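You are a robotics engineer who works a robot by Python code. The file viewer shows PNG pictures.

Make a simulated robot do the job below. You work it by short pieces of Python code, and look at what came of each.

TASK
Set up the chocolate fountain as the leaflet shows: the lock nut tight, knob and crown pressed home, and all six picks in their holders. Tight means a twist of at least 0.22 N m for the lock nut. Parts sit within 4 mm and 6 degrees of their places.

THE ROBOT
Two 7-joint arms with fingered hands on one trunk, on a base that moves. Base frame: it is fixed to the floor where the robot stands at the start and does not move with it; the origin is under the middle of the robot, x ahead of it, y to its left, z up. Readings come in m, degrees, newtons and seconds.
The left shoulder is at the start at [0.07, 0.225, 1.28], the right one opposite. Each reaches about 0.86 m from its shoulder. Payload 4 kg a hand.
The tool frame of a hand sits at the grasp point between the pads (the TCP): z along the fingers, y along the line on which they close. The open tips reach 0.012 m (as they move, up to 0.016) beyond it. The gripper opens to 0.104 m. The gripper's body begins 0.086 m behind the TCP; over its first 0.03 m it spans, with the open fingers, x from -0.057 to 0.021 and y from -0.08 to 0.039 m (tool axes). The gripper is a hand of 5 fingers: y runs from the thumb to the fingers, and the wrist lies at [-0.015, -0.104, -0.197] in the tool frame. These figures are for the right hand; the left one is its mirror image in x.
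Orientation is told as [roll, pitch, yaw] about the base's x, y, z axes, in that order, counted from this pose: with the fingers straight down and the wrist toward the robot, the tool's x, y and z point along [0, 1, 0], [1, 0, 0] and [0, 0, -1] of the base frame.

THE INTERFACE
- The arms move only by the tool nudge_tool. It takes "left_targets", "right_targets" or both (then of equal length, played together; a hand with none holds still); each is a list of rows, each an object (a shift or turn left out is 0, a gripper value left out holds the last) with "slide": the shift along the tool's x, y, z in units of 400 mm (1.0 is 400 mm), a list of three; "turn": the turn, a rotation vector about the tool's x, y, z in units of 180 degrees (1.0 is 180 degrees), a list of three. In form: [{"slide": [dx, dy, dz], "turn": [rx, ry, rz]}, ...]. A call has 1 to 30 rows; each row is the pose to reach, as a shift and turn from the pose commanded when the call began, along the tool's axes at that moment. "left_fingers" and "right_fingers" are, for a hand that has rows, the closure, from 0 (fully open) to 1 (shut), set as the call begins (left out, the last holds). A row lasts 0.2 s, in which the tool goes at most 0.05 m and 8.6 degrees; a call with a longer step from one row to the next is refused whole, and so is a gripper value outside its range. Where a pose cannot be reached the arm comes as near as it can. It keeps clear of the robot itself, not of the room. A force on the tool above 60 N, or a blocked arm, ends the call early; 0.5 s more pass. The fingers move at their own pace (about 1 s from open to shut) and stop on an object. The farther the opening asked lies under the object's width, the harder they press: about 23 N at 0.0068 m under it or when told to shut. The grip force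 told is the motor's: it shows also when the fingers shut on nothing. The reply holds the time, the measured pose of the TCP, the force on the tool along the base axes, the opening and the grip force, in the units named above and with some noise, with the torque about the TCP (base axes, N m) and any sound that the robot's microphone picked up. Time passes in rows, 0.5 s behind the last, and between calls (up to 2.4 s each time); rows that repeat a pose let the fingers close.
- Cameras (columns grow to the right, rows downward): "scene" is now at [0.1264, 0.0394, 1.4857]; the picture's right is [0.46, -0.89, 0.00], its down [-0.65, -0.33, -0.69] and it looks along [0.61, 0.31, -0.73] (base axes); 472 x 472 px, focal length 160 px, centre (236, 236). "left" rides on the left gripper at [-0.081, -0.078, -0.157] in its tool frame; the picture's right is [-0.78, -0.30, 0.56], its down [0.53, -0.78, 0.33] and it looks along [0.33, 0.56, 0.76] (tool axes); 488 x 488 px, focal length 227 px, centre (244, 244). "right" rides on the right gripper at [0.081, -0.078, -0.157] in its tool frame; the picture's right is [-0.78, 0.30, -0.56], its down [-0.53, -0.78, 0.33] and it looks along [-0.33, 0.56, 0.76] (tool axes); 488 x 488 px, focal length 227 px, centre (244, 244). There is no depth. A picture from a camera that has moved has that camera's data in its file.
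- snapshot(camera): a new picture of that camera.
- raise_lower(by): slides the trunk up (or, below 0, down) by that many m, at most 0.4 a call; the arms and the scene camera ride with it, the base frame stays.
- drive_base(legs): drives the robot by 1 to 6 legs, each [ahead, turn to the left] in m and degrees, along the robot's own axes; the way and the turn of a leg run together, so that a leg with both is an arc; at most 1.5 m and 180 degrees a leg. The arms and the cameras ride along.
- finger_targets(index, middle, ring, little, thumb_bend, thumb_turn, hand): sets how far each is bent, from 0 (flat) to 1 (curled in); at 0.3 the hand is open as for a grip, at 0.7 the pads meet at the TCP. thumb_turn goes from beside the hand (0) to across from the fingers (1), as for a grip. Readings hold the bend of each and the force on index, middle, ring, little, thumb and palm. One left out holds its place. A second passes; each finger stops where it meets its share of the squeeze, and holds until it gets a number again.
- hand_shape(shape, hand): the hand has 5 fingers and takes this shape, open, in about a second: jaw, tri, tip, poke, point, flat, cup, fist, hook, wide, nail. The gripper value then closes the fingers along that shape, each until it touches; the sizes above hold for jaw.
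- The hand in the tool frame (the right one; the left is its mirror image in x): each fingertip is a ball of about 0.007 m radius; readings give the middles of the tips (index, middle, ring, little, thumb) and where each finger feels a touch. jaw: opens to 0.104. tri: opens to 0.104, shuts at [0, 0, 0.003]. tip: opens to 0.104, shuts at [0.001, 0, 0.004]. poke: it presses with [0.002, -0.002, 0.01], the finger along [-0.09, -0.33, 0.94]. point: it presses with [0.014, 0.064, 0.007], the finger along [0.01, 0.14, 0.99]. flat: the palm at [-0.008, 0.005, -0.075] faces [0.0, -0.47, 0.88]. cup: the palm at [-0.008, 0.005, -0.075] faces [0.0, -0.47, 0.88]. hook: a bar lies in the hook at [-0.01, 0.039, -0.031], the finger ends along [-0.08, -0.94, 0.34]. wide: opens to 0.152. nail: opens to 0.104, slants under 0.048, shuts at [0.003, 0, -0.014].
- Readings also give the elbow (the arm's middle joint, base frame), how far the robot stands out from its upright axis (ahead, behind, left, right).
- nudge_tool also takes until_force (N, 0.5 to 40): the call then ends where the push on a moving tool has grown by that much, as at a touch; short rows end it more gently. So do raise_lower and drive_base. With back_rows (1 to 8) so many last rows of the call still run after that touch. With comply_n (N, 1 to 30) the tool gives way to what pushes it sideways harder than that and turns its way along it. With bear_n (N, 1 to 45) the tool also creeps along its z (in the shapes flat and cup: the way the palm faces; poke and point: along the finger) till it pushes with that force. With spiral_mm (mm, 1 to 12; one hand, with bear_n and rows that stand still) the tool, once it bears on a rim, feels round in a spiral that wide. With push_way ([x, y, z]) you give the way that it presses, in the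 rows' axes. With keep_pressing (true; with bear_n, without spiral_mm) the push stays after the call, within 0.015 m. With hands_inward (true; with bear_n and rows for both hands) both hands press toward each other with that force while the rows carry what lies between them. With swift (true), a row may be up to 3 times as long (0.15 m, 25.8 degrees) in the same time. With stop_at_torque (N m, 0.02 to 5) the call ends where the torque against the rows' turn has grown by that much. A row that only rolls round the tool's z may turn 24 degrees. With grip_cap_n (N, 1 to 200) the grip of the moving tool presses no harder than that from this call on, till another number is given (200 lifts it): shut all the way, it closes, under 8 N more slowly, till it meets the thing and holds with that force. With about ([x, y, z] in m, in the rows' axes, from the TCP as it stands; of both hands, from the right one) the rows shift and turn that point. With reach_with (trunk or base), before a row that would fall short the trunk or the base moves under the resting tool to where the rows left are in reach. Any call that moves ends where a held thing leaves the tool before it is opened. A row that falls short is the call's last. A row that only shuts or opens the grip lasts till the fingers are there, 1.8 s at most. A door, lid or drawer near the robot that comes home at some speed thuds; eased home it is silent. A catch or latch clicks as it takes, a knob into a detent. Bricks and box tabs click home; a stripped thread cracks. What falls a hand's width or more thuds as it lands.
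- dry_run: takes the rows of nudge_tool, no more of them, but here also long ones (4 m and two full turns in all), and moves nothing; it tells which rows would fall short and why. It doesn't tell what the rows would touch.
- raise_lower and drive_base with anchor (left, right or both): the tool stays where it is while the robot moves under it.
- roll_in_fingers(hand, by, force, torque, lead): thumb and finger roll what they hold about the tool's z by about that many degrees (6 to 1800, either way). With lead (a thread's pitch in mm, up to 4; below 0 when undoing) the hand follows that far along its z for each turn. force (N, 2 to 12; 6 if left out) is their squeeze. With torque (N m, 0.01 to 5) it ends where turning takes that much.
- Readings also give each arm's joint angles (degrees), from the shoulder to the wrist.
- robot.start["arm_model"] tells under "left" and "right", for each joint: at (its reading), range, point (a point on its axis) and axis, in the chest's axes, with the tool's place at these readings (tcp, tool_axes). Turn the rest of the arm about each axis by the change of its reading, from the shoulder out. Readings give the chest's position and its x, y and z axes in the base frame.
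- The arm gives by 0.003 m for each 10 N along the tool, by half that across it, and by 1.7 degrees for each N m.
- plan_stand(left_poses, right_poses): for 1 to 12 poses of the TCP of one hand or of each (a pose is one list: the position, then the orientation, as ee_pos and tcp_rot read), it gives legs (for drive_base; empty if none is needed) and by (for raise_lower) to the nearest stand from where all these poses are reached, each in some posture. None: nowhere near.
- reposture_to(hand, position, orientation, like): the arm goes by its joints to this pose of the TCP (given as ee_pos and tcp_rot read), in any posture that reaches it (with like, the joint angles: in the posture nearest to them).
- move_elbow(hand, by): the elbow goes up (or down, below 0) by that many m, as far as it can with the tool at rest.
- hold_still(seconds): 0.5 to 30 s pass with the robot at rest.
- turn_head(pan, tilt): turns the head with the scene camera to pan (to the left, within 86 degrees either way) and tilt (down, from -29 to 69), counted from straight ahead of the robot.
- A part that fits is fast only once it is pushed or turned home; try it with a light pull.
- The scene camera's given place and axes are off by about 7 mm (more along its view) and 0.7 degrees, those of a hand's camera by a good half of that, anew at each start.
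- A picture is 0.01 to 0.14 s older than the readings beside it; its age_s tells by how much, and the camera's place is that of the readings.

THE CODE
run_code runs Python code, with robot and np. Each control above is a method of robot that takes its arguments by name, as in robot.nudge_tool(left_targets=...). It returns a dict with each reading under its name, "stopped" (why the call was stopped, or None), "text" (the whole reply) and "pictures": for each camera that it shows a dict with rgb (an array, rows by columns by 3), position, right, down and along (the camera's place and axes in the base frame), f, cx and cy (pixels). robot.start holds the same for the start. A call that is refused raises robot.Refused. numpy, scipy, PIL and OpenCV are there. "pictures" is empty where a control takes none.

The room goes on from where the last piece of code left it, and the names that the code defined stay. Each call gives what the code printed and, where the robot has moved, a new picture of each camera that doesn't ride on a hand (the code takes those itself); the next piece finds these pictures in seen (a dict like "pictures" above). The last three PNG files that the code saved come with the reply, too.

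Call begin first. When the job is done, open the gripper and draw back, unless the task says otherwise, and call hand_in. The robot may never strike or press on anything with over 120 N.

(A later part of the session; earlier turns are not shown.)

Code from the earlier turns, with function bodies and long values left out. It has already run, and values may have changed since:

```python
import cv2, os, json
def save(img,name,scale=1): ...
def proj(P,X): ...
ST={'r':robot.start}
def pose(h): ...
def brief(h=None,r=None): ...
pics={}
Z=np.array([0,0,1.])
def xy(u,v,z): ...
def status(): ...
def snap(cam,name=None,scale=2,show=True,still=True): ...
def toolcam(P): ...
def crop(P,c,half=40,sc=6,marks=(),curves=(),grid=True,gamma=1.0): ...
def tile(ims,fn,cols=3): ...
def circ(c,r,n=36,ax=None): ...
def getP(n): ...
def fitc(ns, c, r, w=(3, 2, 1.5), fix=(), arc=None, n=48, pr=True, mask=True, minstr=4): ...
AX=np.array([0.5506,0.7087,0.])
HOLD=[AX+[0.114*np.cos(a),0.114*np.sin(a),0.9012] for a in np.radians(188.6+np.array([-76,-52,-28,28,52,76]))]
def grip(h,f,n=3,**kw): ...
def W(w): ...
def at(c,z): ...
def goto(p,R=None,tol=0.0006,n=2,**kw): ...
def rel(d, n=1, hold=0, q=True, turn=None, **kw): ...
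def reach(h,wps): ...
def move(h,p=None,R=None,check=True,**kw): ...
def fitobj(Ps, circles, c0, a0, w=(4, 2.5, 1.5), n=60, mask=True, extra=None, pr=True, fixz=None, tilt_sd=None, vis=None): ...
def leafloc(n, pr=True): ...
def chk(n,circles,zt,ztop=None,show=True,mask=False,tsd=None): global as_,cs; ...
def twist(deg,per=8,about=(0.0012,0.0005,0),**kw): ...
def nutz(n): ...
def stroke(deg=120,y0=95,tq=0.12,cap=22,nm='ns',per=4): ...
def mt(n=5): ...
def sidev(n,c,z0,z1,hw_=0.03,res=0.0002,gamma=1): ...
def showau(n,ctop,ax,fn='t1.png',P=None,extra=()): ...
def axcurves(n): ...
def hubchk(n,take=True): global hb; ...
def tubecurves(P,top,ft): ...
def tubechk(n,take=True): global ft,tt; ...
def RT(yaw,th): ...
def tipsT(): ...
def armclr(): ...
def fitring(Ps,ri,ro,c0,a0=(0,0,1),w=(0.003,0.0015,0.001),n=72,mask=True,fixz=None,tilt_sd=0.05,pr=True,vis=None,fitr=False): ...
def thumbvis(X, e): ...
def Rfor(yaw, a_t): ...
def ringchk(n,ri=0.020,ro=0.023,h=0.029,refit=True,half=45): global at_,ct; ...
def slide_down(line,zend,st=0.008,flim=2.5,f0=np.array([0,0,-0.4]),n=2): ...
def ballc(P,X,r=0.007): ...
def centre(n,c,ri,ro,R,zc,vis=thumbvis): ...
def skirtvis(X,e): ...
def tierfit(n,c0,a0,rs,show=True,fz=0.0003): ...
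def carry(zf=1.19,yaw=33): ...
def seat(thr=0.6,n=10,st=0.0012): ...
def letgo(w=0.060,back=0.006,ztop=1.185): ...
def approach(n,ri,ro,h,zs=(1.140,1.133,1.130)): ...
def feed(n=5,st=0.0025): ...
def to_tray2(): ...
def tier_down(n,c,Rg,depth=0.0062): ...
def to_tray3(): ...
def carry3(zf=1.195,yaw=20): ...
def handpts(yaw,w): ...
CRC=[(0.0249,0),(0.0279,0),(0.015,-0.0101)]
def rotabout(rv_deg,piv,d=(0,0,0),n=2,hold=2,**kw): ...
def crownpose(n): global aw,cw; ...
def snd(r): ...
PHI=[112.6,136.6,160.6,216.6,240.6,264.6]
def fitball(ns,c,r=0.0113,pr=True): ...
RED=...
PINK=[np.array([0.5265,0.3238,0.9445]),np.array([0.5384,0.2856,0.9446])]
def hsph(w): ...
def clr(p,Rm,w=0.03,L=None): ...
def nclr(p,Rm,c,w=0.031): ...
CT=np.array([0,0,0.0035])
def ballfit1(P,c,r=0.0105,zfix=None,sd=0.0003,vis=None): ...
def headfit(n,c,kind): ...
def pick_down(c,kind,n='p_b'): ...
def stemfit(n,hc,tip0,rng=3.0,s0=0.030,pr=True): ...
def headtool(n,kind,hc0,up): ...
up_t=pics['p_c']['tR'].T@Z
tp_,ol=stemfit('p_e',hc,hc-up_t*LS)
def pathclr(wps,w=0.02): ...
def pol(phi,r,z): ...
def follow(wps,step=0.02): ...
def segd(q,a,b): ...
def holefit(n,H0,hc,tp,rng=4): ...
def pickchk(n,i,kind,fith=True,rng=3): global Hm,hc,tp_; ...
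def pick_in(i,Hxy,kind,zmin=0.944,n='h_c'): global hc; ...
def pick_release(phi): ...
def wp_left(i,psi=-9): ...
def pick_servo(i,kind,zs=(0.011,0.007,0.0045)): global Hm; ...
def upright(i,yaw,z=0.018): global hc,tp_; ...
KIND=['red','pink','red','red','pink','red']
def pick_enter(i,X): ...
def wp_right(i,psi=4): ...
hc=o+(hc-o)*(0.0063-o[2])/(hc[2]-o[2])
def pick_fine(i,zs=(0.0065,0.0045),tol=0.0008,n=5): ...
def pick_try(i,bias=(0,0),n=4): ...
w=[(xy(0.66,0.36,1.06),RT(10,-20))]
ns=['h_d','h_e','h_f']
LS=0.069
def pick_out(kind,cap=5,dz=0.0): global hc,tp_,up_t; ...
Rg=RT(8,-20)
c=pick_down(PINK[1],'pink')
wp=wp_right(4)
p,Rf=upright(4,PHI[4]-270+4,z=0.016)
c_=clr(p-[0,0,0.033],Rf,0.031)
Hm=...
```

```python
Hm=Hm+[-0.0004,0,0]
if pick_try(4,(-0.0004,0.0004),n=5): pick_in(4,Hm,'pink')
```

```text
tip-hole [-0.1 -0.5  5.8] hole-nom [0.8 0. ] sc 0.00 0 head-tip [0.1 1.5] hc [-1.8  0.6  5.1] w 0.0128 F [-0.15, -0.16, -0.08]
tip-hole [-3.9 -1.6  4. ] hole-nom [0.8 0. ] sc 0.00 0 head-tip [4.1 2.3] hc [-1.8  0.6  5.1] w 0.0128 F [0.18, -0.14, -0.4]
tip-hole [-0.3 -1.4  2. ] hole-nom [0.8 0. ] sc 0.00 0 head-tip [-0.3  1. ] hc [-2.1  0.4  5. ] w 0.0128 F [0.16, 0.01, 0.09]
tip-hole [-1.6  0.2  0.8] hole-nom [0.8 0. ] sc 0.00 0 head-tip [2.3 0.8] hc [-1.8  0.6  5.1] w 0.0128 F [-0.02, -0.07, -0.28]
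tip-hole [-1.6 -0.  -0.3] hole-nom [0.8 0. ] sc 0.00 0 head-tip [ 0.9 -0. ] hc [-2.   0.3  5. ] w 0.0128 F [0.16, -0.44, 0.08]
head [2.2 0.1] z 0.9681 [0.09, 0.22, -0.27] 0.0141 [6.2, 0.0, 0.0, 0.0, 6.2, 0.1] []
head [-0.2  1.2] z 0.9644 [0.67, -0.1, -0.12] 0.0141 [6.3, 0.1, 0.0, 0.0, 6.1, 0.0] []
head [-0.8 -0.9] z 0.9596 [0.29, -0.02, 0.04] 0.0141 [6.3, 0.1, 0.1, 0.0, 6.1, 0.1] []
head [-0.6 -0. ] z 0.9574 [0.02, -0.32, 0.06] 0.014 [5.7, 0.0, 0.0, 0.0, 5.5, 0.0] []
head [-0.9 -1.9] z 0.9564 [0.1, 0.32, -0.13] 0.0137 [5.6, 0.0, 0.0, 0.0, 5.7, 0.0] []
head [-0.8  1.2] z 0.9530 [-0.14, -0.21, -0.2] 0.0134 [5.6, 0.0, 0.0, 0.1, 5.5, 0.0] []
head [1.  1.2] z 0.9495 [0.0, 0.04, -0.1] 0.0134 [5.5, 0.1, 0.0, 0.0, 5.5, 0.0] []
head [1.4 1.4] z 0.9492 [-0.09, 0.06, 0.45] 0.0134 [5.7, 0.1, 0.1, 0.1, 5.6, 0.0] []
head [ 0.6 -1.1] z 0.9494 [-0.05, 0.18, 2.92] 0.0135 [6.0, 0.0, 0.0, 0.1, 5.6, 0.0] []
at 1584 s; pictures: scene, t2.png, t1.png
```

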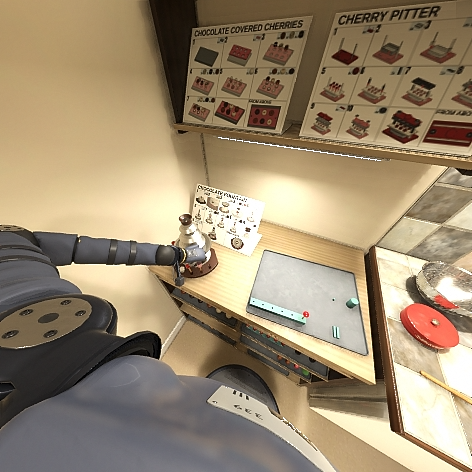

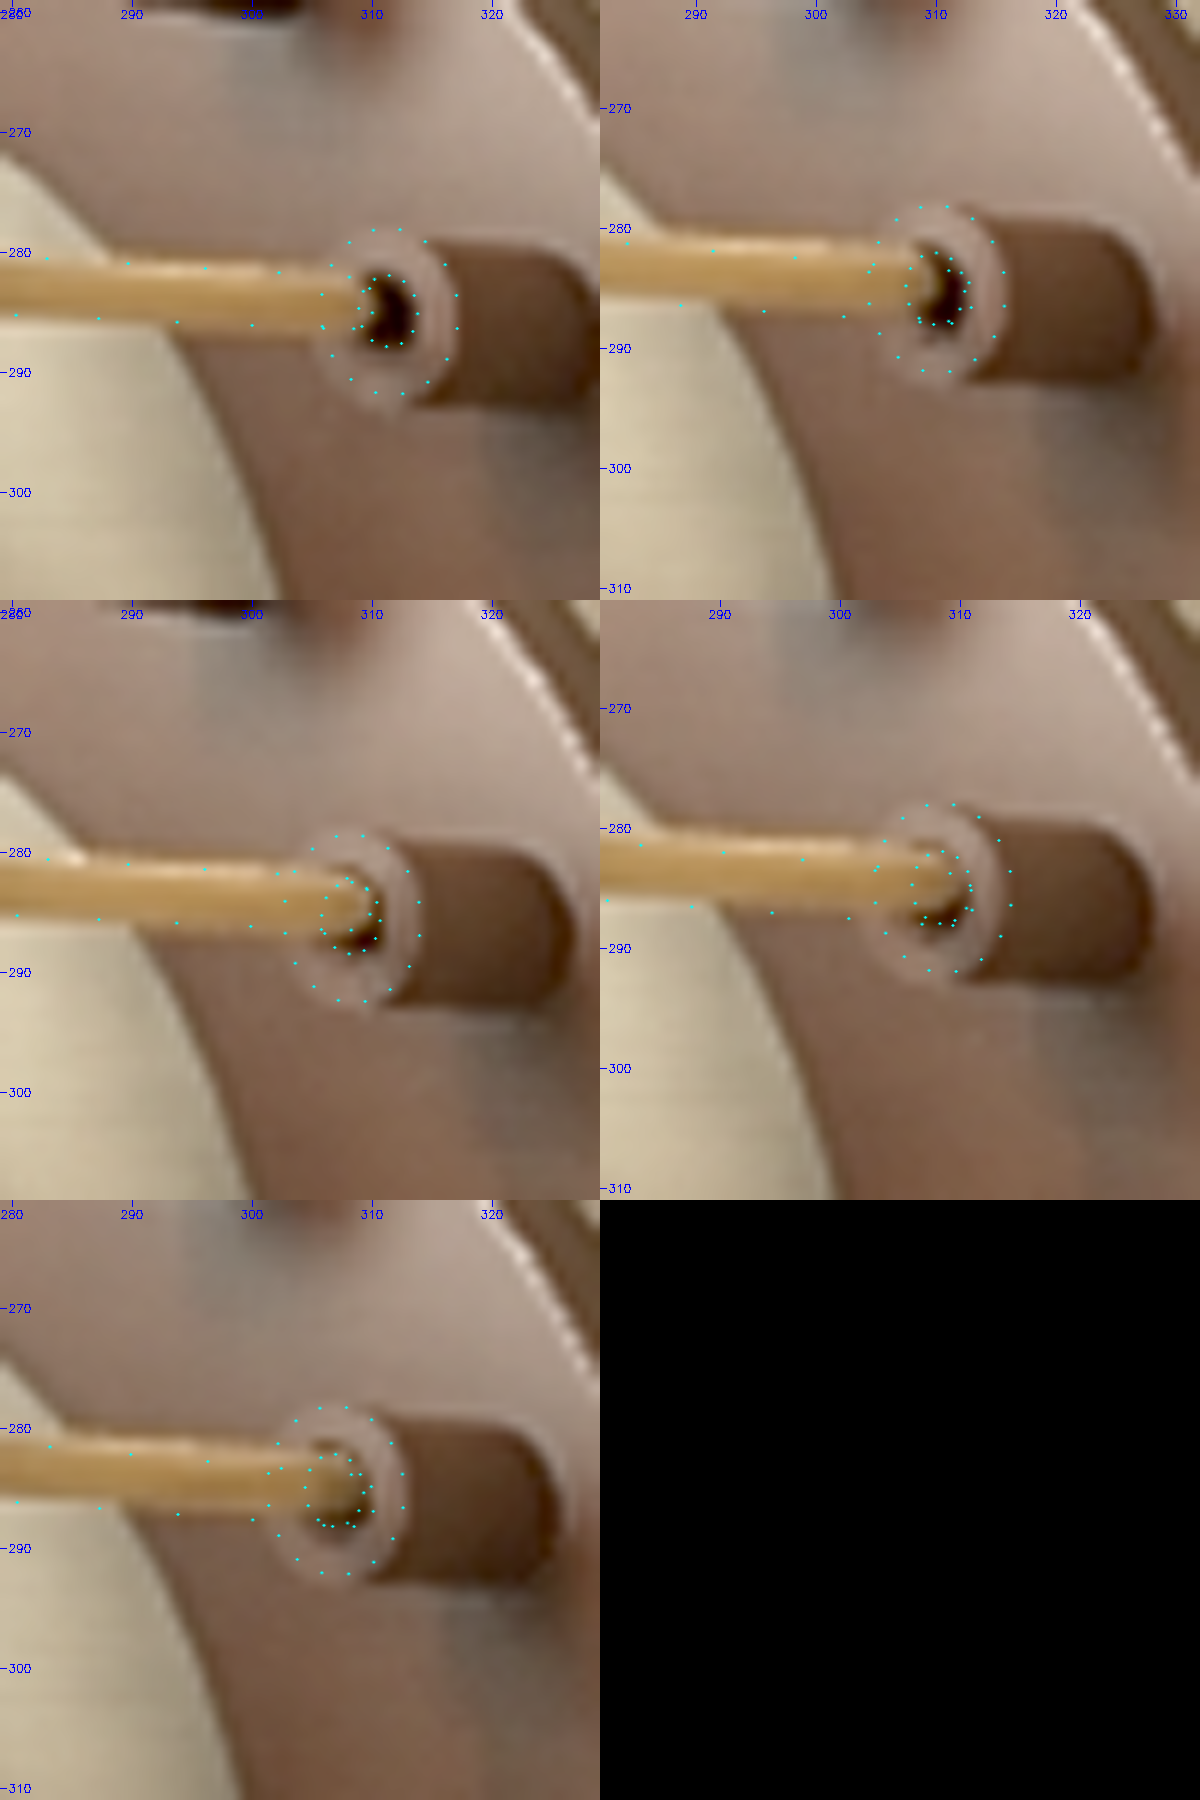

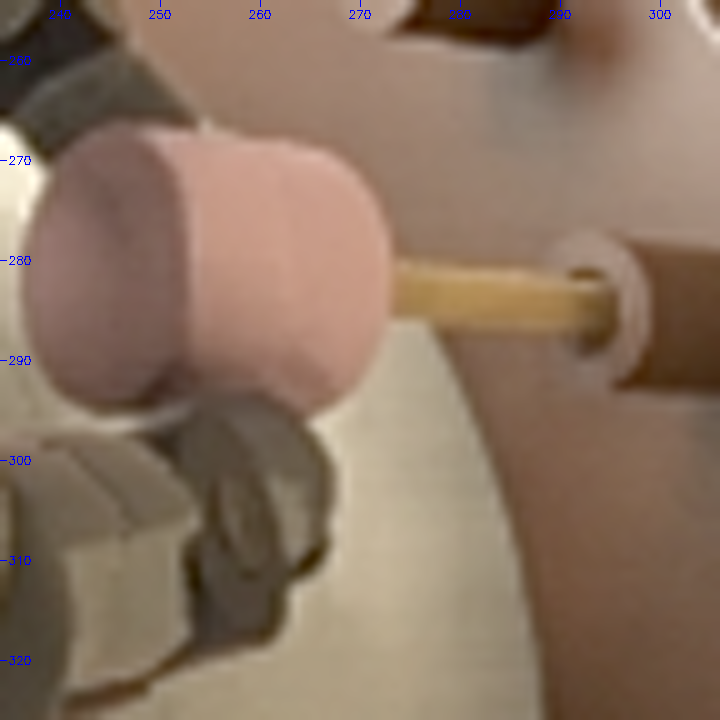

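```python
pick_release(240.6)
w=[(pol(240.6,0.14,1.04),RT(-20,-20)),(xy(0.66,0.36,1.06),RT(0,-20)),(xy(0.63,0.10,1.03),RT(5,-20))];print(pathclr(w,0.03));follow(w,0.025)
grip('left',W(0.034),3)
CT=np.array([0,0,0.0020])
Rg=RT(5,-20);goto(RED[3]+[0,0,0.04]-Rg@CT,Rg)
c=pick_down(RED[3],'red');brief('left')
pick_out('red',4)
wp=wp_right(5);print(pathclr(wp),reach('left',wp))
```

```text
left t 1586.7 p [0.496, 0.6099, 0.9544] rot [19.5, -1.7, -25.3] F [0.4, -0.5, -0.9] T [0.0, 0.0, 0.02] w 0.0323 g 0.0 ff [0.1, 0.1, 0.1, 0.0, 0.1, 0.1] stop None
left t 1589.2 p [0.4949, 0.6075, 0.9873] rot [19.5, -1.7, -25.3] F [0.1, 0.5, -0.3] T [0.02, -0.02, 0.01] w 0.0323 g 0.0 ff [0.0, 0.0, 0.0, 0.0, 0.0, 0.2] stop None
[(0.0125, 0.204), (0.0418, 0.237), (0.1288, 0.379)]
miss [ -0.2   1.2 -39.5]
miss [  1.4  -1.1 -13.2]
miss [ 0.5 -0.2 -3. ]
miss [-0.1 -0.9 -0. ]
miss [-0.3  1.3 -0.9]
miss [-0.5  0.2 -1. ]
miss [ 0.9  0.5 -0. ]
miss [-0.5 -0.6 -0.1]
left t 1607.3 p [0.5868, 0.1333, 0.9351] rot [20.1, 0.2, 5.1] F [-0.3, -0.8, 0.2] T [-0.02, 0.0, 0.01] w 0.0354 g 0.0 ff [0.0, 0.0, 0.0, 0.1, 0.1, 0.0] stop None
left t 1609.7 p [0.5867, 0.1332, 0.9351] rot [20.1, 0.2, 5.1] F [-0.8, 0.2, 1.5] T [-0.02, 0.07, -0.02] w 0.0198 g 4.0 ff [2.9, 0.0, 0.0, 0.1, 3.2, 0.1] stop None
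[[-0.0014, 0.0141, 0.004], [0.0081, -0.0031, -0.0545], [0.0256, -0.006, -0.0636], [0.0357, -0.0066, -0.0671], [-0.0002, -0.018, 0.0031]]
left t 1614.4 p [0.586, 0.1316, 0.9906] rot [20.1, 0.2, 5.1] F [-0.3, -0.2, 0.4] T [-0.01, -0.01, 0.02] w 0.0198 g 3.9 ff [2.9, 0.0, 0.0, 0.0, 2.7, 0.0] stop None
[-0.0006 -0.0018  0.002 ]
tip px [303.  280.6] tip [-0.024   0.0038  0.0667] lean [5.3 0.7]
[(0.2767, 0.54), (0.1288, 0.38), (0.0392, 0.286)] (True, 'every row is in reach')
at 1615 s; pictures: scene, h_d.png, t1.png
```

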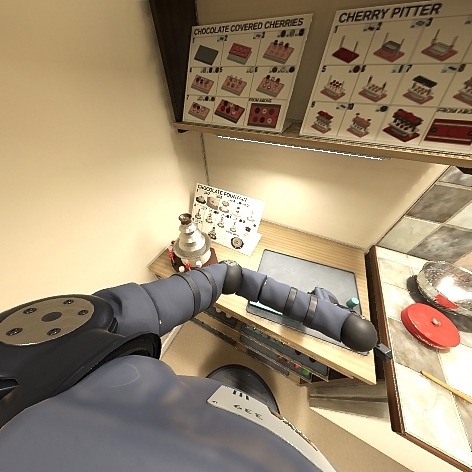

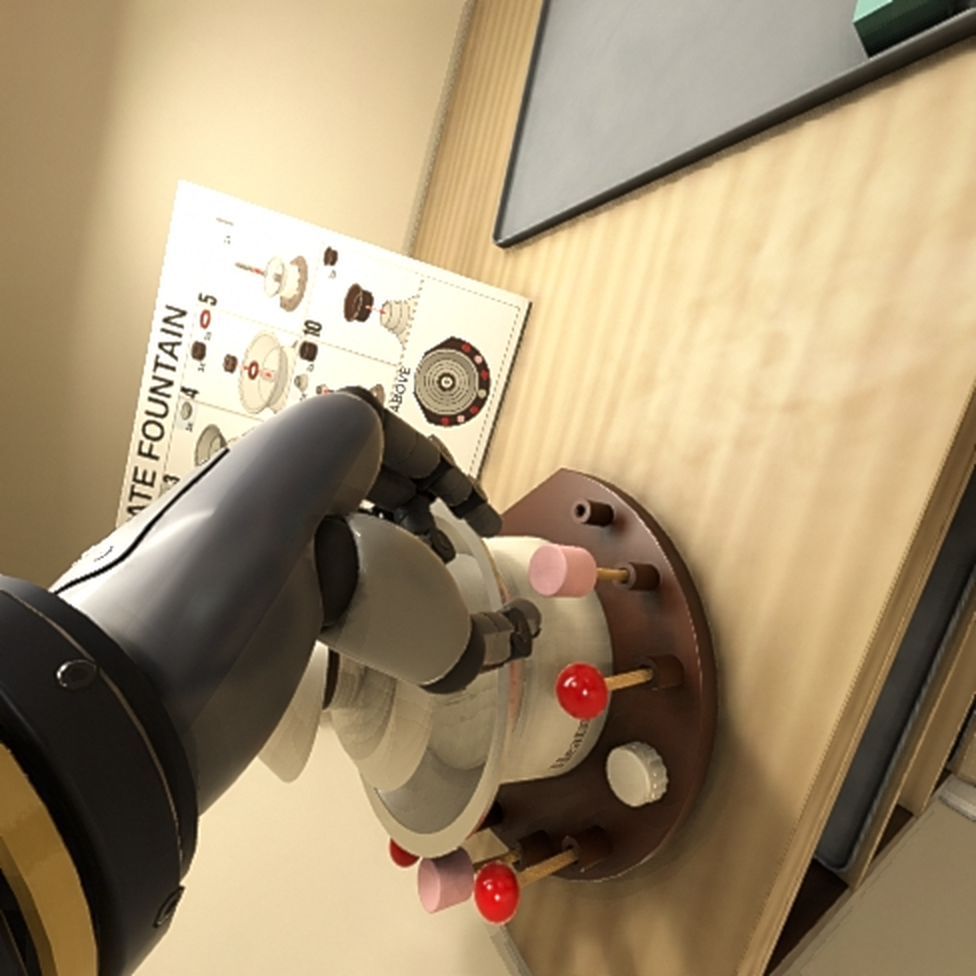

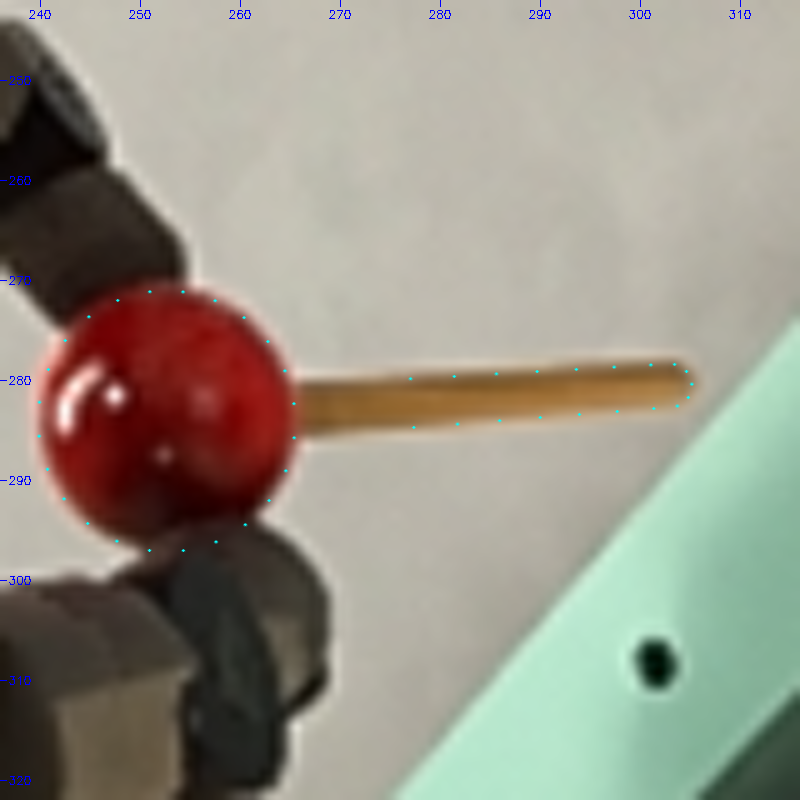

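```python
follow(wp);print(armclr(),ST['r']['left_width'])
p,Rf=upright(5,PHI[5]-270+4,z=0.016)
c_=clr(p-[0,0,0.033],Rf,0.031)
if c_[0]>0.006:
    goto(p,Rf,step=0.012,n=1);status()
    Hm=np.array(HOLD[5]).copy()
    X,Xh,im=pickchk('h_b',5,'red',rng=4)
    X=pick_fine(5,zs=(0.008,0.0055),n=3)
```

```text
0.19832137739330274 0.0198
tip px [302.8 280. ] tip [-0.0241  0.0045  0.0668] lean [0.4 0.3]
theta -19.5 side -5.1 (np.float64(0.0148), 0, np.float64(0.265)) (np.float64(0.0143), 13, np.float64(0.265))
base uv [0.1724 0.1161] head 12.4 chest z 1.3597 stop None
  left uv [0.6512 0.4748 0.9884] rot [19.4, 5.2, -1.5] elbow [0.3352 0.647  1.2744] q [50.0, 69.4, -76.0, 115.2, 30.7, -59.8, 40.4]
  right uv [ 0.4498 -0.3336  1.2992] rot [-0.4, -0.4, -0.1] elbow [ 0.0357 -0.349   1.4554] q [68.5, 136.6, -49.2, 136.2, 105.5, -60.7, 22.3]
tip-hole [ 0.2 -0.4 15.8] hole-nom [1.  0.4] sc 1.44 24 head-tip [1.5 0.6] hc [-0.5 -1.1  2. ] w 0.0204 F [0.09, -0.04, 0.36]
tip-hole [ 0.1 -0.4 15.8] hole-nom [1.  0.4] sc 1.37 24 head-tip [1.5 0.6] hc [-0.5 -1.1  2. ] w 0.0204 F [-0.17, 0.02, -0.3]
tip-hole [-1.  -0.2  9.1] hole-nom [ 1.1 -0.5] sc 1.41 20 head-tip [1.7 1.2] hc [-0.5 -1.2  2. ] w 0.0204 F [-0.01, 0.0, 0.06]
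tip-hole [0.9 0.7 5.6] hole-nom [ 1.3 -0.1] sc 1.49 18 head-tip [1.5 0.7] hc [-0.6 -1.2  2. ] w 0.0204 F [-0.01, 0.12, 0.34]
at 1627 s; pictures: scene, t1.png
```

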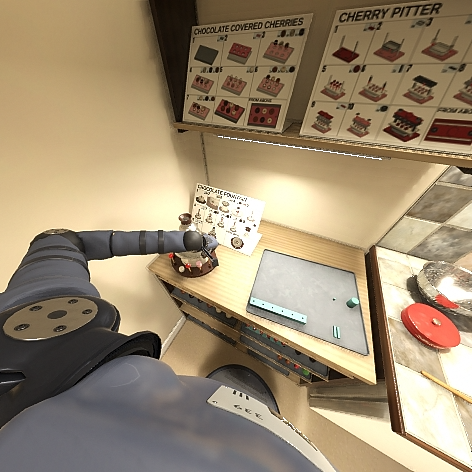

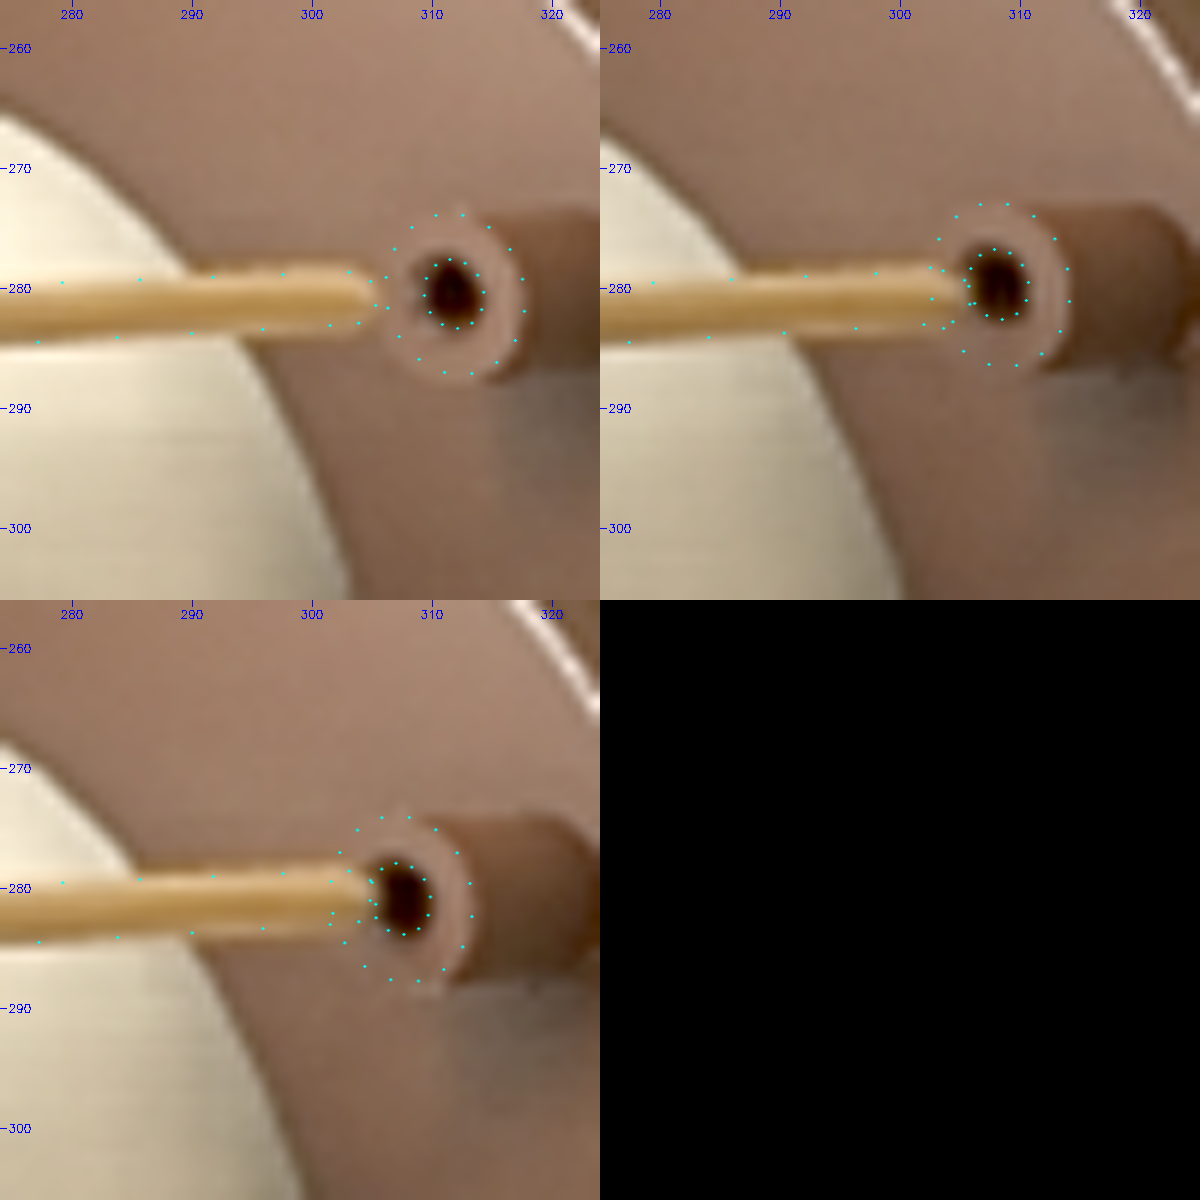

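```python
Hm=Hm+[-0.0003,0,0]
if pick_try(5,(-0.0008,-0.0006),n=5): pick_in(5,Hm,'red')
```

```text
tip-hole [ 1.1 -0.4  3.9] hole-nom [ 1.  -0.1] sc 0.00 0 head-tip [-0.   0.7] hc [-1.2 -1.2  2. ] w 0.0204 F [-0.02, -0.02, 0.12]
tip-hole [2.2 0.3 3.1] hole-nom [ 1.  -0.1] sc 0.00 0 head-tip [-0.2 -0.3] hc [-1.1 -1.1  2.1] w 0.0201 F [-0.41, -0.05, -0.28]
tip-hole [1.7 0.8 1.3] hole-nom [ 1.  -0.1] sc 0.00 0 head-tip [ 0.1 -0.2] hc [-1.  -1.2  2.1] w 0.0201 F [0.27, 0.35, -0.02]
tip-hole [ 1.3  1.1 -0.5] hole-nom [ 1.  -0.1] sc 0.00 0 head-tip [-0.1 -0.5] hc [-1.  -1.1  2.1] w 0.0201 F [0.13, -0.01, 0.02]
tip-hole [-1.2  0.9 -2.9] hole-nom [ 1.  -0.1] sc 0.00 0 head-tip [ 2.9 -0.1] hc [-1.1 -1.2  2.1] w 0.0201 F [-0.48, 0.06, -0.04]
head [1.6 0.7] z 0.9646 [-0.45, -0.01, 0.29] 0.0201 [3.0, 0.0, 0.0, 0.0, 2.9, 0.0] []
head [-0.7  0.9] z 0.9626 [0.05, -0.31, 0.25] 0.0201 [3.0, 0.0, 0.0, 0.0, 2.9, 0.1] []
head [-0.8 -0.1] z 0.9600 [0.13, -0.07, -0.45] 0.0201 [3.0, 0.0, 0.0, 0.1, 2.8, 0.0] []
head [ 0.6 -0.7] z 0.9554 [-0.02, -0.01, -0.11] 0.0201 [3.1, 0.0, 0.0, 0.0, 2.9, 0.0] []
head [-0.4  0.4] z 0.9546 [0.31, 0.09, -0.35] 0.0201 [2.9, 0.0, 0.0, 0.0, 2.8, 0.0] []
head [-0.1 -1.2] z 0.9545 [-0.07, -0.14, -0.04] 0.0203 [3.0, 0.0, 0.1, 0.1, 2.8, 0.0] []
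head [ 1.8 -0.2] z 0.9543 [-0.12, 0.16, -0.04] 0.0202 [3.0, 0.0, 0.1, 0.0, 2.9, 0.0] []
head [-0.5  1.5] z 0.9522 [0.09, -0.1, -0.11] 0.0202 [3.0, 0.0, 0.1, 0.0, 2.9, 0.0] []
head [ 1.2 -0.5] z 0.9483 [-0.1, -0.11, 0.8] 0.0202 [2.9, 0.0, 0.1, 0.0, 3.1, 0.0] []
head [-0.7 -1.4] z 0.9485 [-0.29, 0.19, 1.42] 0.0202 [2.6, 0.0, 0.1, 0.0, 3.3, 0.0] []
at 1643 s; pictures: scene, t2.png, t1.png
```

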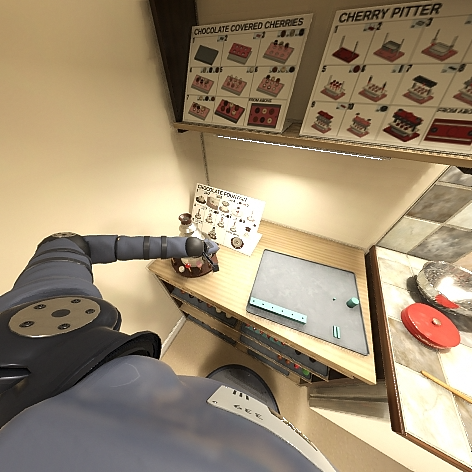

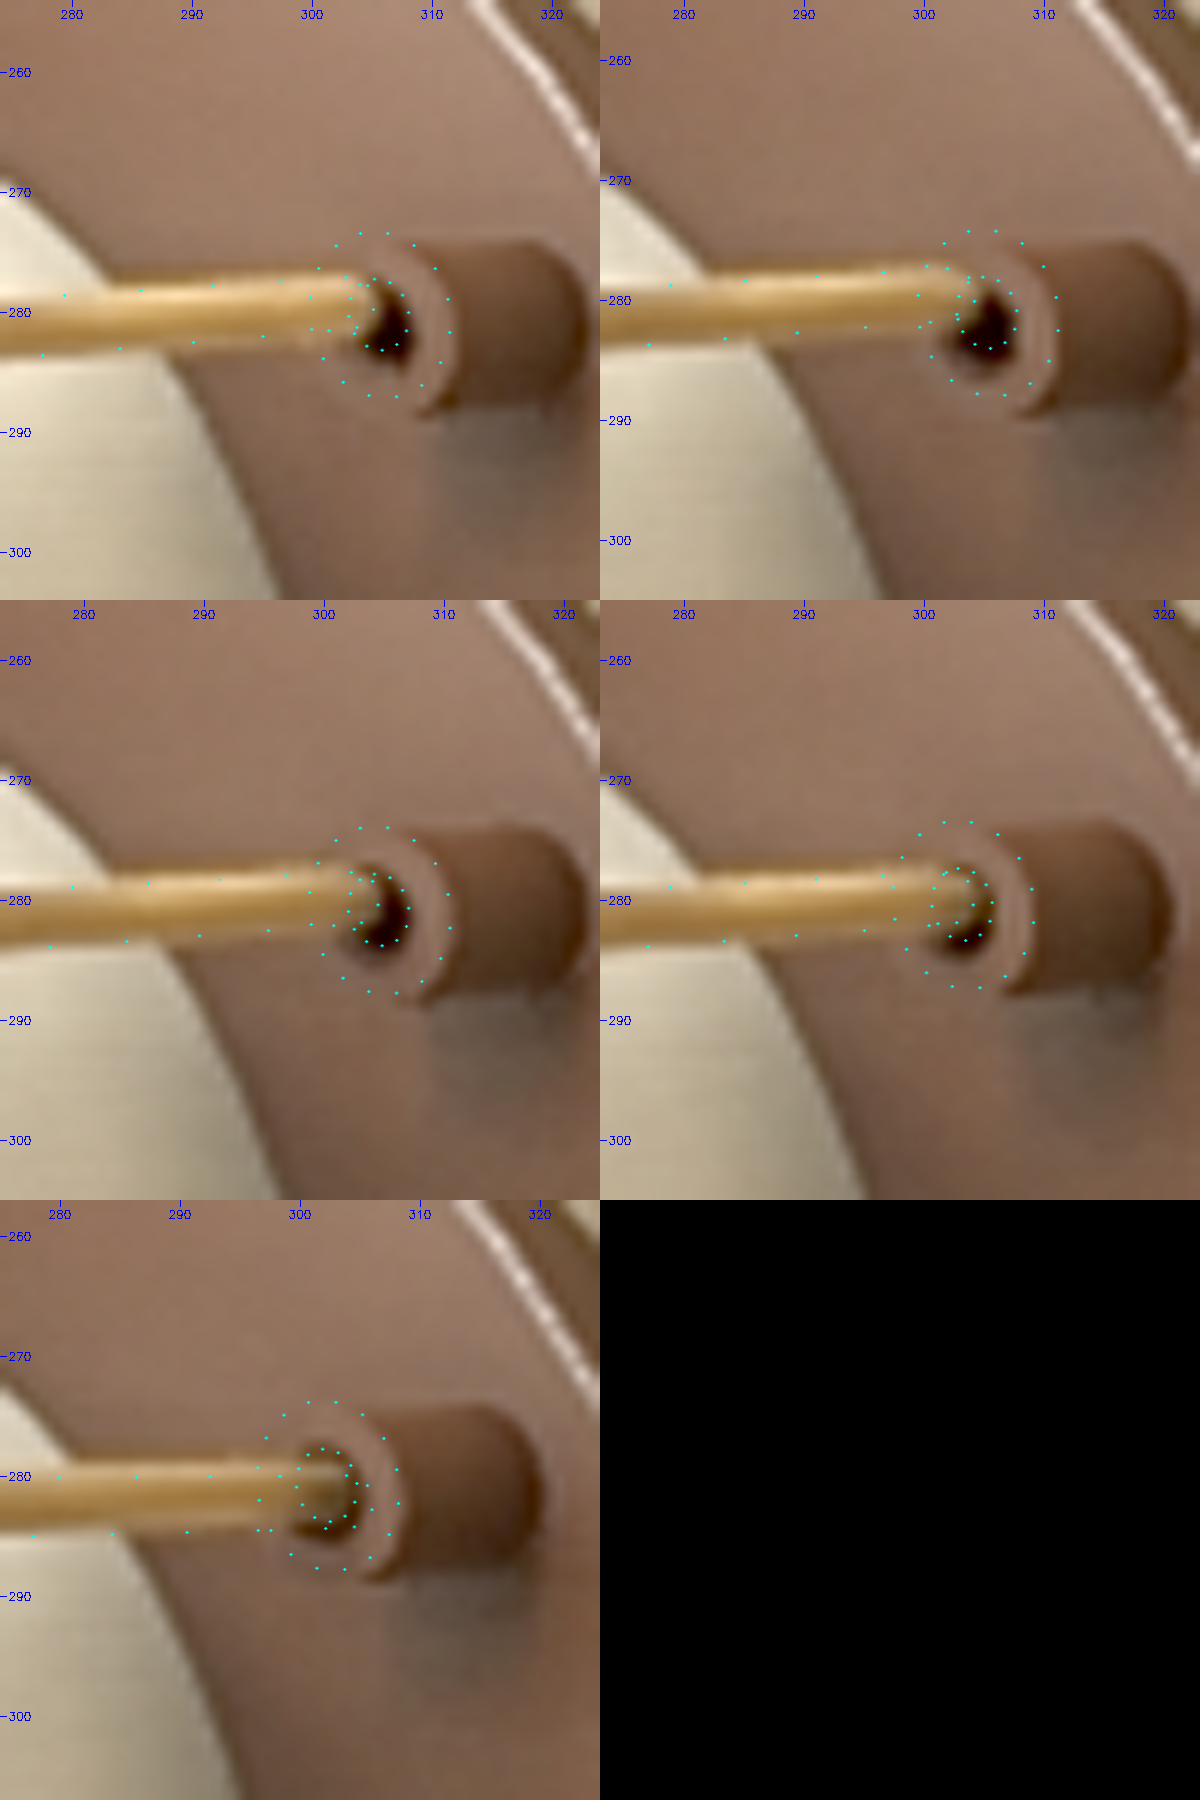

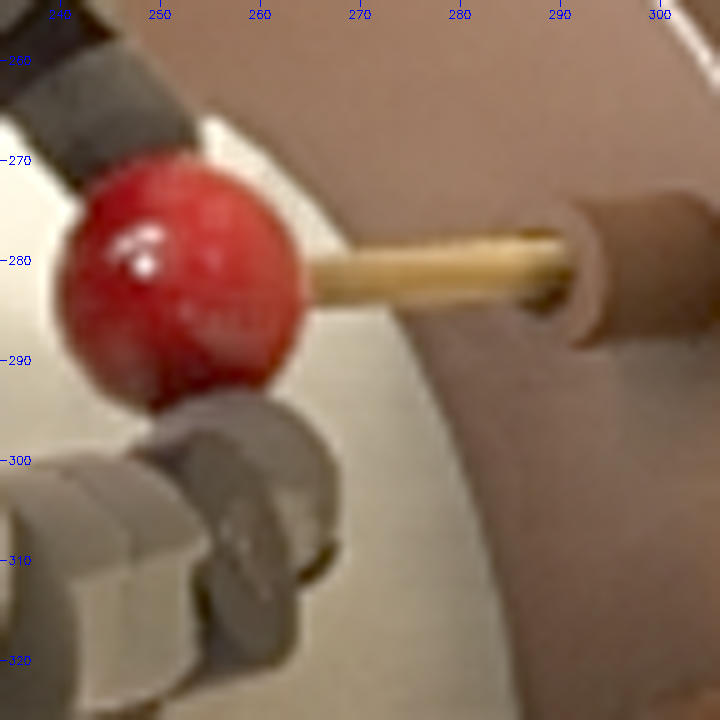

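```python
pick_release(264.6)
CT=np.array([0,0,0.0035])
views=[(pol(264.6,0.15,1.05),RT(0,-20)),(pol(240,0.17,1.07),RT(-15,-10)),(pol(205,0.19,1.08),RT(-10,0)),(pol(170,0.17,1.07),RT(10,0)),(pol(150,0.15,1.06),RT(30,0)),(pol(128,0.125,1.05),RT(25,0))]
print(pathclr(views,0.03),reach('left',views))
FN=[]
for i,(p,Rm) in enumerate(views):
    c_=pathclr([(p,Rm)],0.03)[0]
    if c_[0]<0.011 or c_[1]<0.005: print('skip',i,c_);continue
    move('left',p,Rm,q=True,step=0.02);n='fin%d'%i;snap('left',n,show=False);leafloc(n);FN.append(n)
tile([cv2.resize(pics[n]['rgb'],None,fx=1.35,fy=1.35,interpolation=cv2.INTER_CUBIC) for n in FN],'t1.png',3)
```

```text
left t 1645.1 p [0.5416, 0.594, 0.9506] rot [19.4, 5.1, -1.5] F [0.8, -0.3, -0.2] T [-0.02, -0.03, 0.0] w 0.0305 g 0.0 ff [0.0, 0.0, 0.0, 0.1, 0.1, 0.0] stop None
left t 1647.5 p [0.542, 0.5925, 0.9843] rot [19.4, 5.1, -1.5] F [0.0, -0.2, -0.2] T [-0.04, -0.02, -0.01] w 0.0305 g 0.0 ff [0.0, 0.1, 0.0, 0.0, 0.0, 0.0] stop None
[(0.0119, 0.268), (0.0525, 0.239), (0.0771, 0.133), (0.0734, 0.06), (0.056, 0.025), (0.0292, 0.014)] (True, 'every row is in reach')
leaf 41 [-0.6  -0.3  -0.38]
leaf 25 [-0.35  0.5  -0.89]
leaf 70 [-0.44  0.24  0.22]
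leaf 59 [ 0.09  0.21 -0.39]
leaf 20 [ 0.25 -0.07  0.05]
leaf 26 [ 0.99 -0.5  -0.71]
at 1659 s; pictures: scene, h_d.png, t1.png
```

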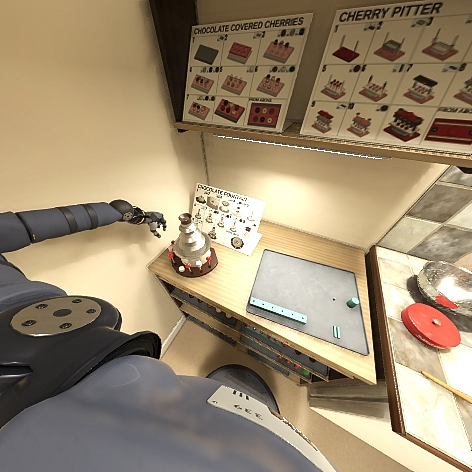

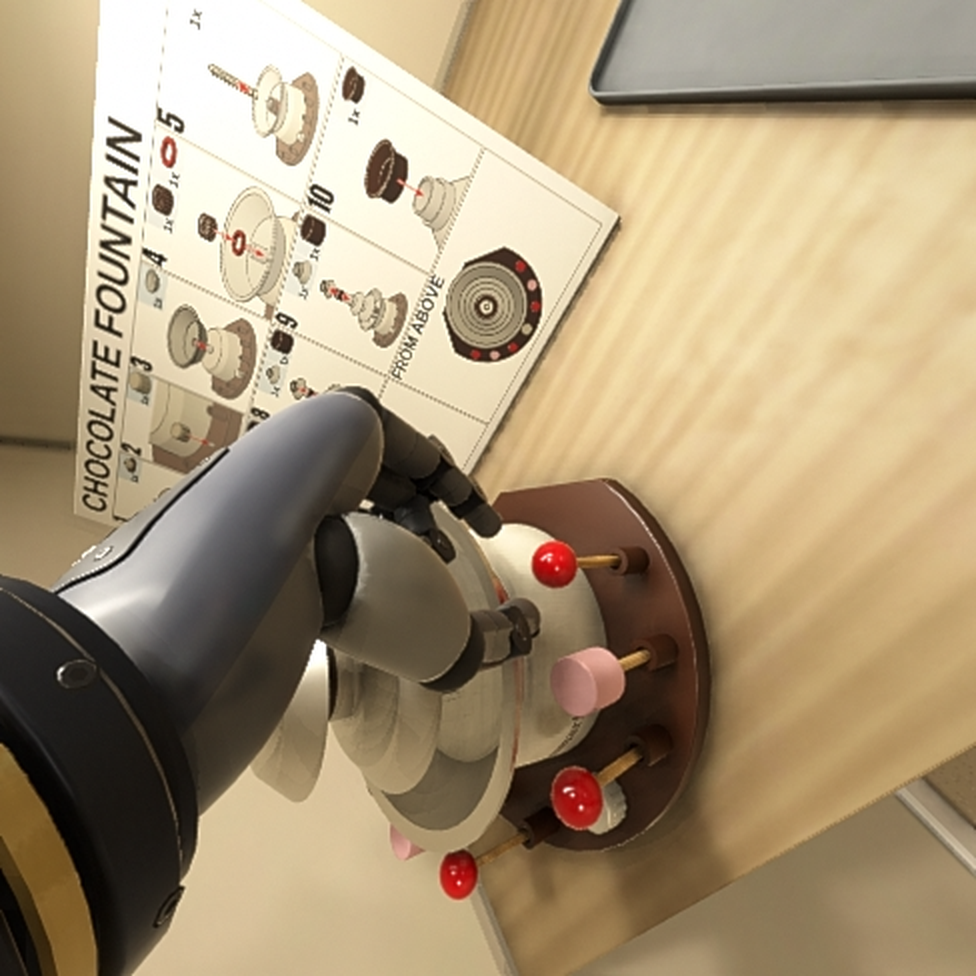

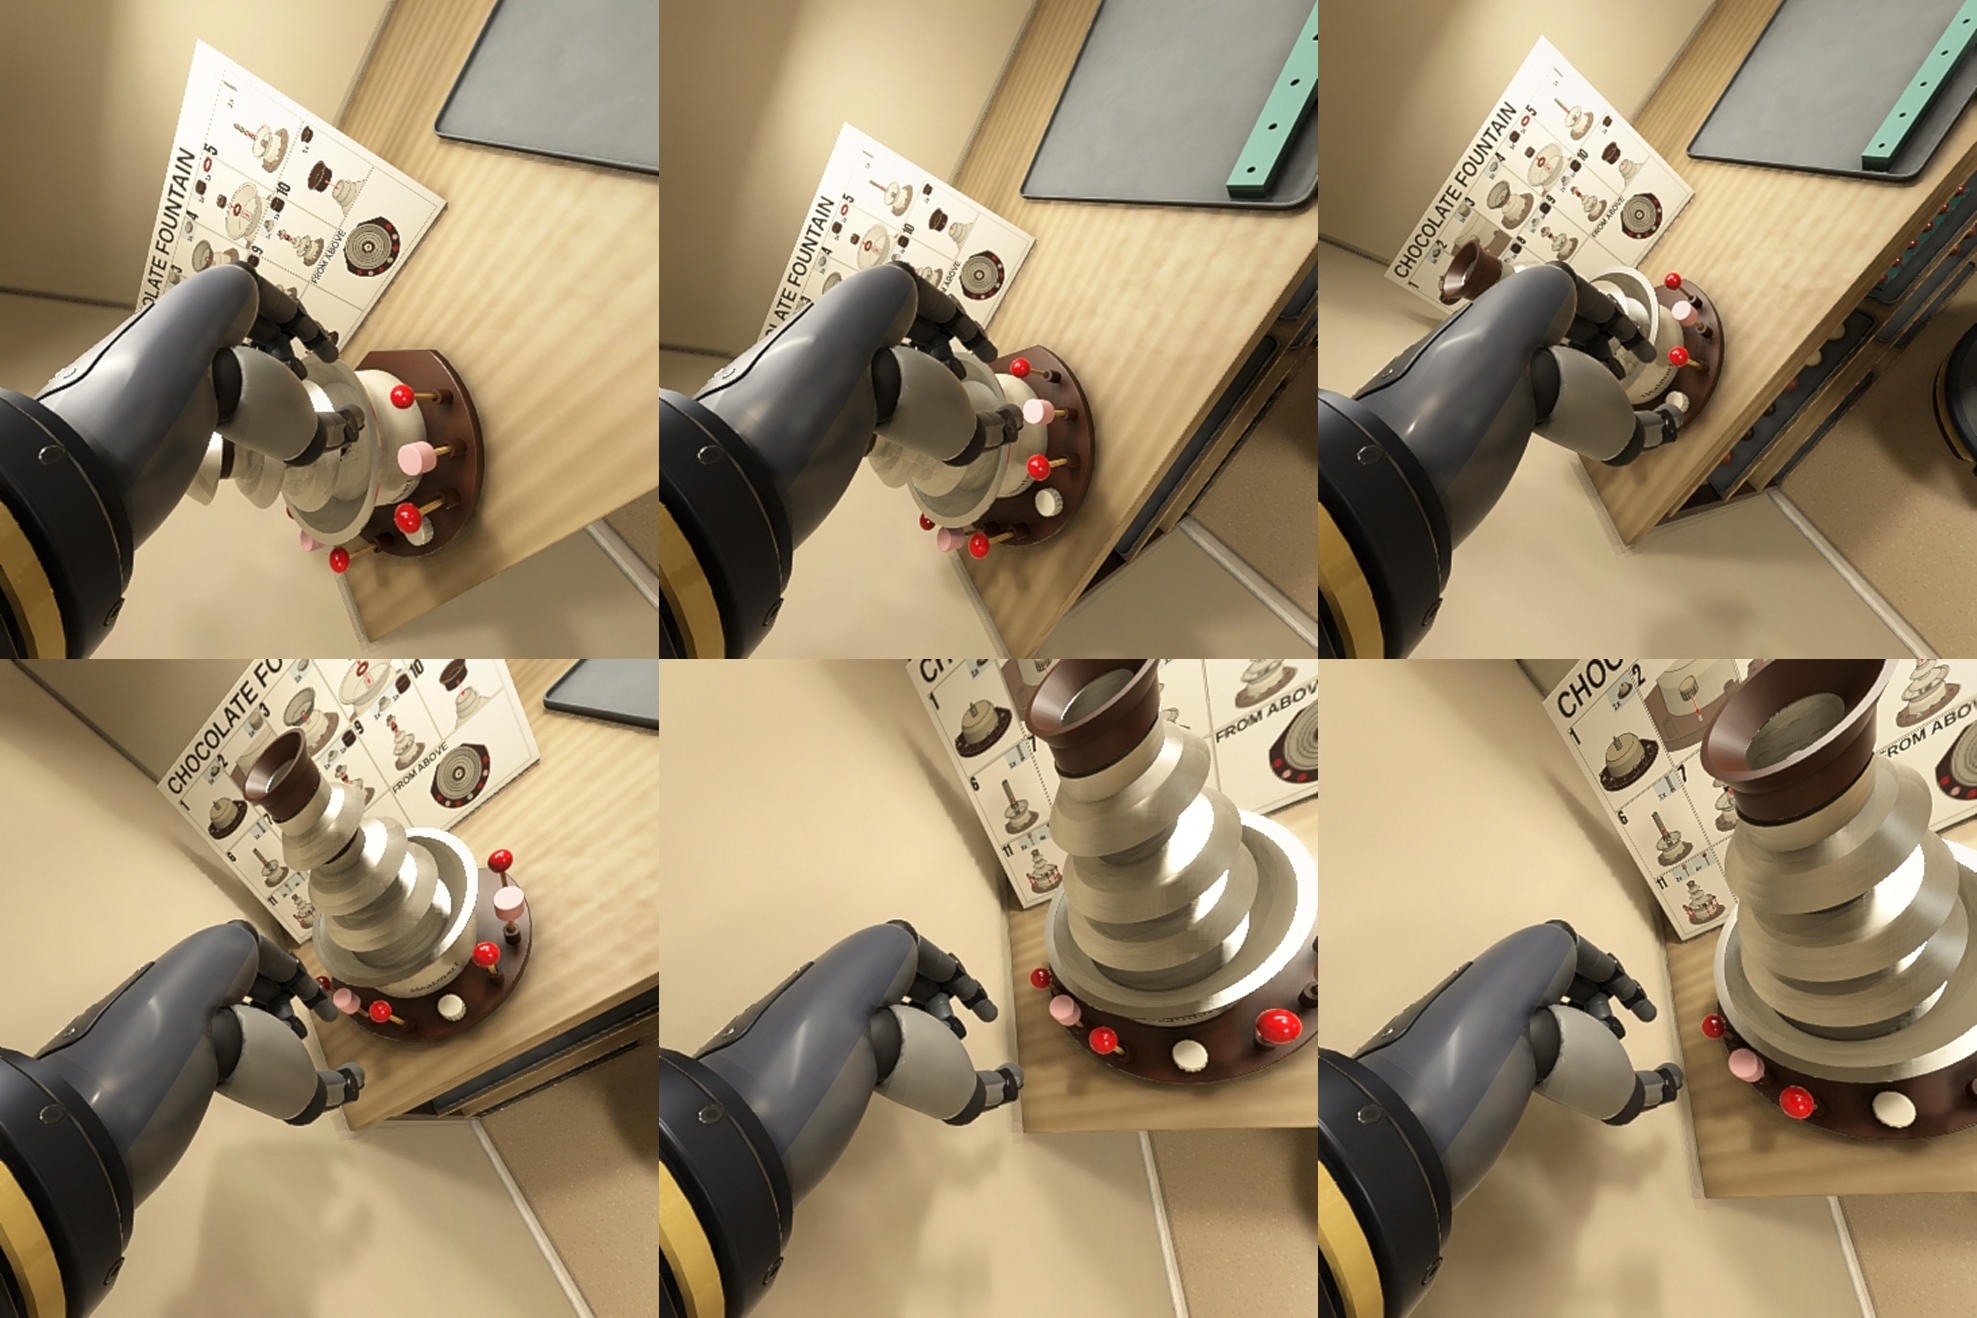

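```python
vs={0:['fin4','fin5','fin1'],1:['fin3','fin4','fin5','fin1'],2:['fin0','fin1','fin3','fin4','fin5'],3:['fin0','fin1','fin2','fin3','fin4'],4:['fin0','fin1','fin2','fin3'],5:['fin0','fin1','fin2','fin3']}
HD={}
for i in range(6):
    if KIND[i]=='red': c,_=fitball(vs[i],at(HOLD[i],0.951),pr=False)
    else:
        c,a=fitobj(vs[i],[(0.0113,0)],at(HOLD[i],0.9618),[0,0,1],w=(5,3,1.5),mask=False,tilt_sd=1,pr=False)
    d=(c-HOLD[i])[:2];HD[i]=c
    print(i,KIND[i],'z %.4f'%c[2],'offset',(d*1000).round(1),'%.1f mm'%(np.linalg.norm(d)*1000),'lean %.1f deg'%np.degrees(np.arctan2(np.linalg.norm(d),c[2]-0.8912)))
ns=['fin3','fin4','fin5']
TW=[]
for nm,r_,z in (('bowl',0.095,0.970),('L',0.0636,0.988),('M',0.0515,1.036),('S',0.0395,1.0845)):
    c,a=fitobj(ns,[(r_,0,'near')],at(AX,z),[0,0,1],w=(3,2,1.2),mask=False,tilt_sd=3,pr=False);TW.append((c,r_,a))
    print(nm,((c-at(AX,z))*1000).round(1),'tilt %.1f'%np.degrees(np.arccos(a[2])))
c,a=fitobj(ns,CRC[:2],at(AX,1.139),[0,0,1],w=(3,2,1.2),mask=False,tilt_sd=3,pr=False);TW.append((c,0.0279,a));print('crown',((c-at(AX,1.139))*1000).round(1),'tilt %.1f'%np.degrees(np.arccos(a[2])))
c,r_=fitc(['fin1','fin3','fin4','fin5'],np.array([0.4437,0.693,0.895]),0.0125,w=(2,1.5))
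tile([crop(getP(n),proj(getP(n),at(AX,1.03)),150,3,curves=[proj(getP(n),circ(c,r_,48,a)) for c,r_,a in TW]+[ballc(getP(n),HD[i],0.0105) if KIND[i]=='red' else proj(getP(n),circ(HD[i],0.0113,20)) for i in range(6)]) for n in ['fin3','fin4']],'t1.png',2)
```

```text
0 red z 0.9480 offset [-0.5 -0.3] 0.6 mm lean 0.6 deg
1 pink z 0.9610 offset [ 3.4 -2.6] 4.3 mm lean 3.5 deg
2 red z 0.9499 offset [1.1 4.2] 4.4 mm lean 4.3 deg
3 red z 0.9500 offset [-3.2  1.3] 3.5 mm lean 3.4 deg
4 pink z 0.9613 offset [-3.3 -2.2] 4.0 mm lean 3.2 deg
5 red z 0.9500 offset [ 0.7 -0.3] 0.7 mm lean 0.7 deg
bowl [ 0.4  0.5 -1.6] tilt 0.8
L [-0.2  0.2  0.2] tilt 1.1
M [-0.6 -1.2 -0.2] tilt 0.3
S [ 0.   0.5 -0.7] tilt 0.7
crown [ 0.5 -0.2  0. ] tilt 0.3
c [0.4441 0.6933 0.8953] uv [0.5734 0.5908] r 0.0125 n 179 med 0.19
at 1659 s; pictures: t1.png
```

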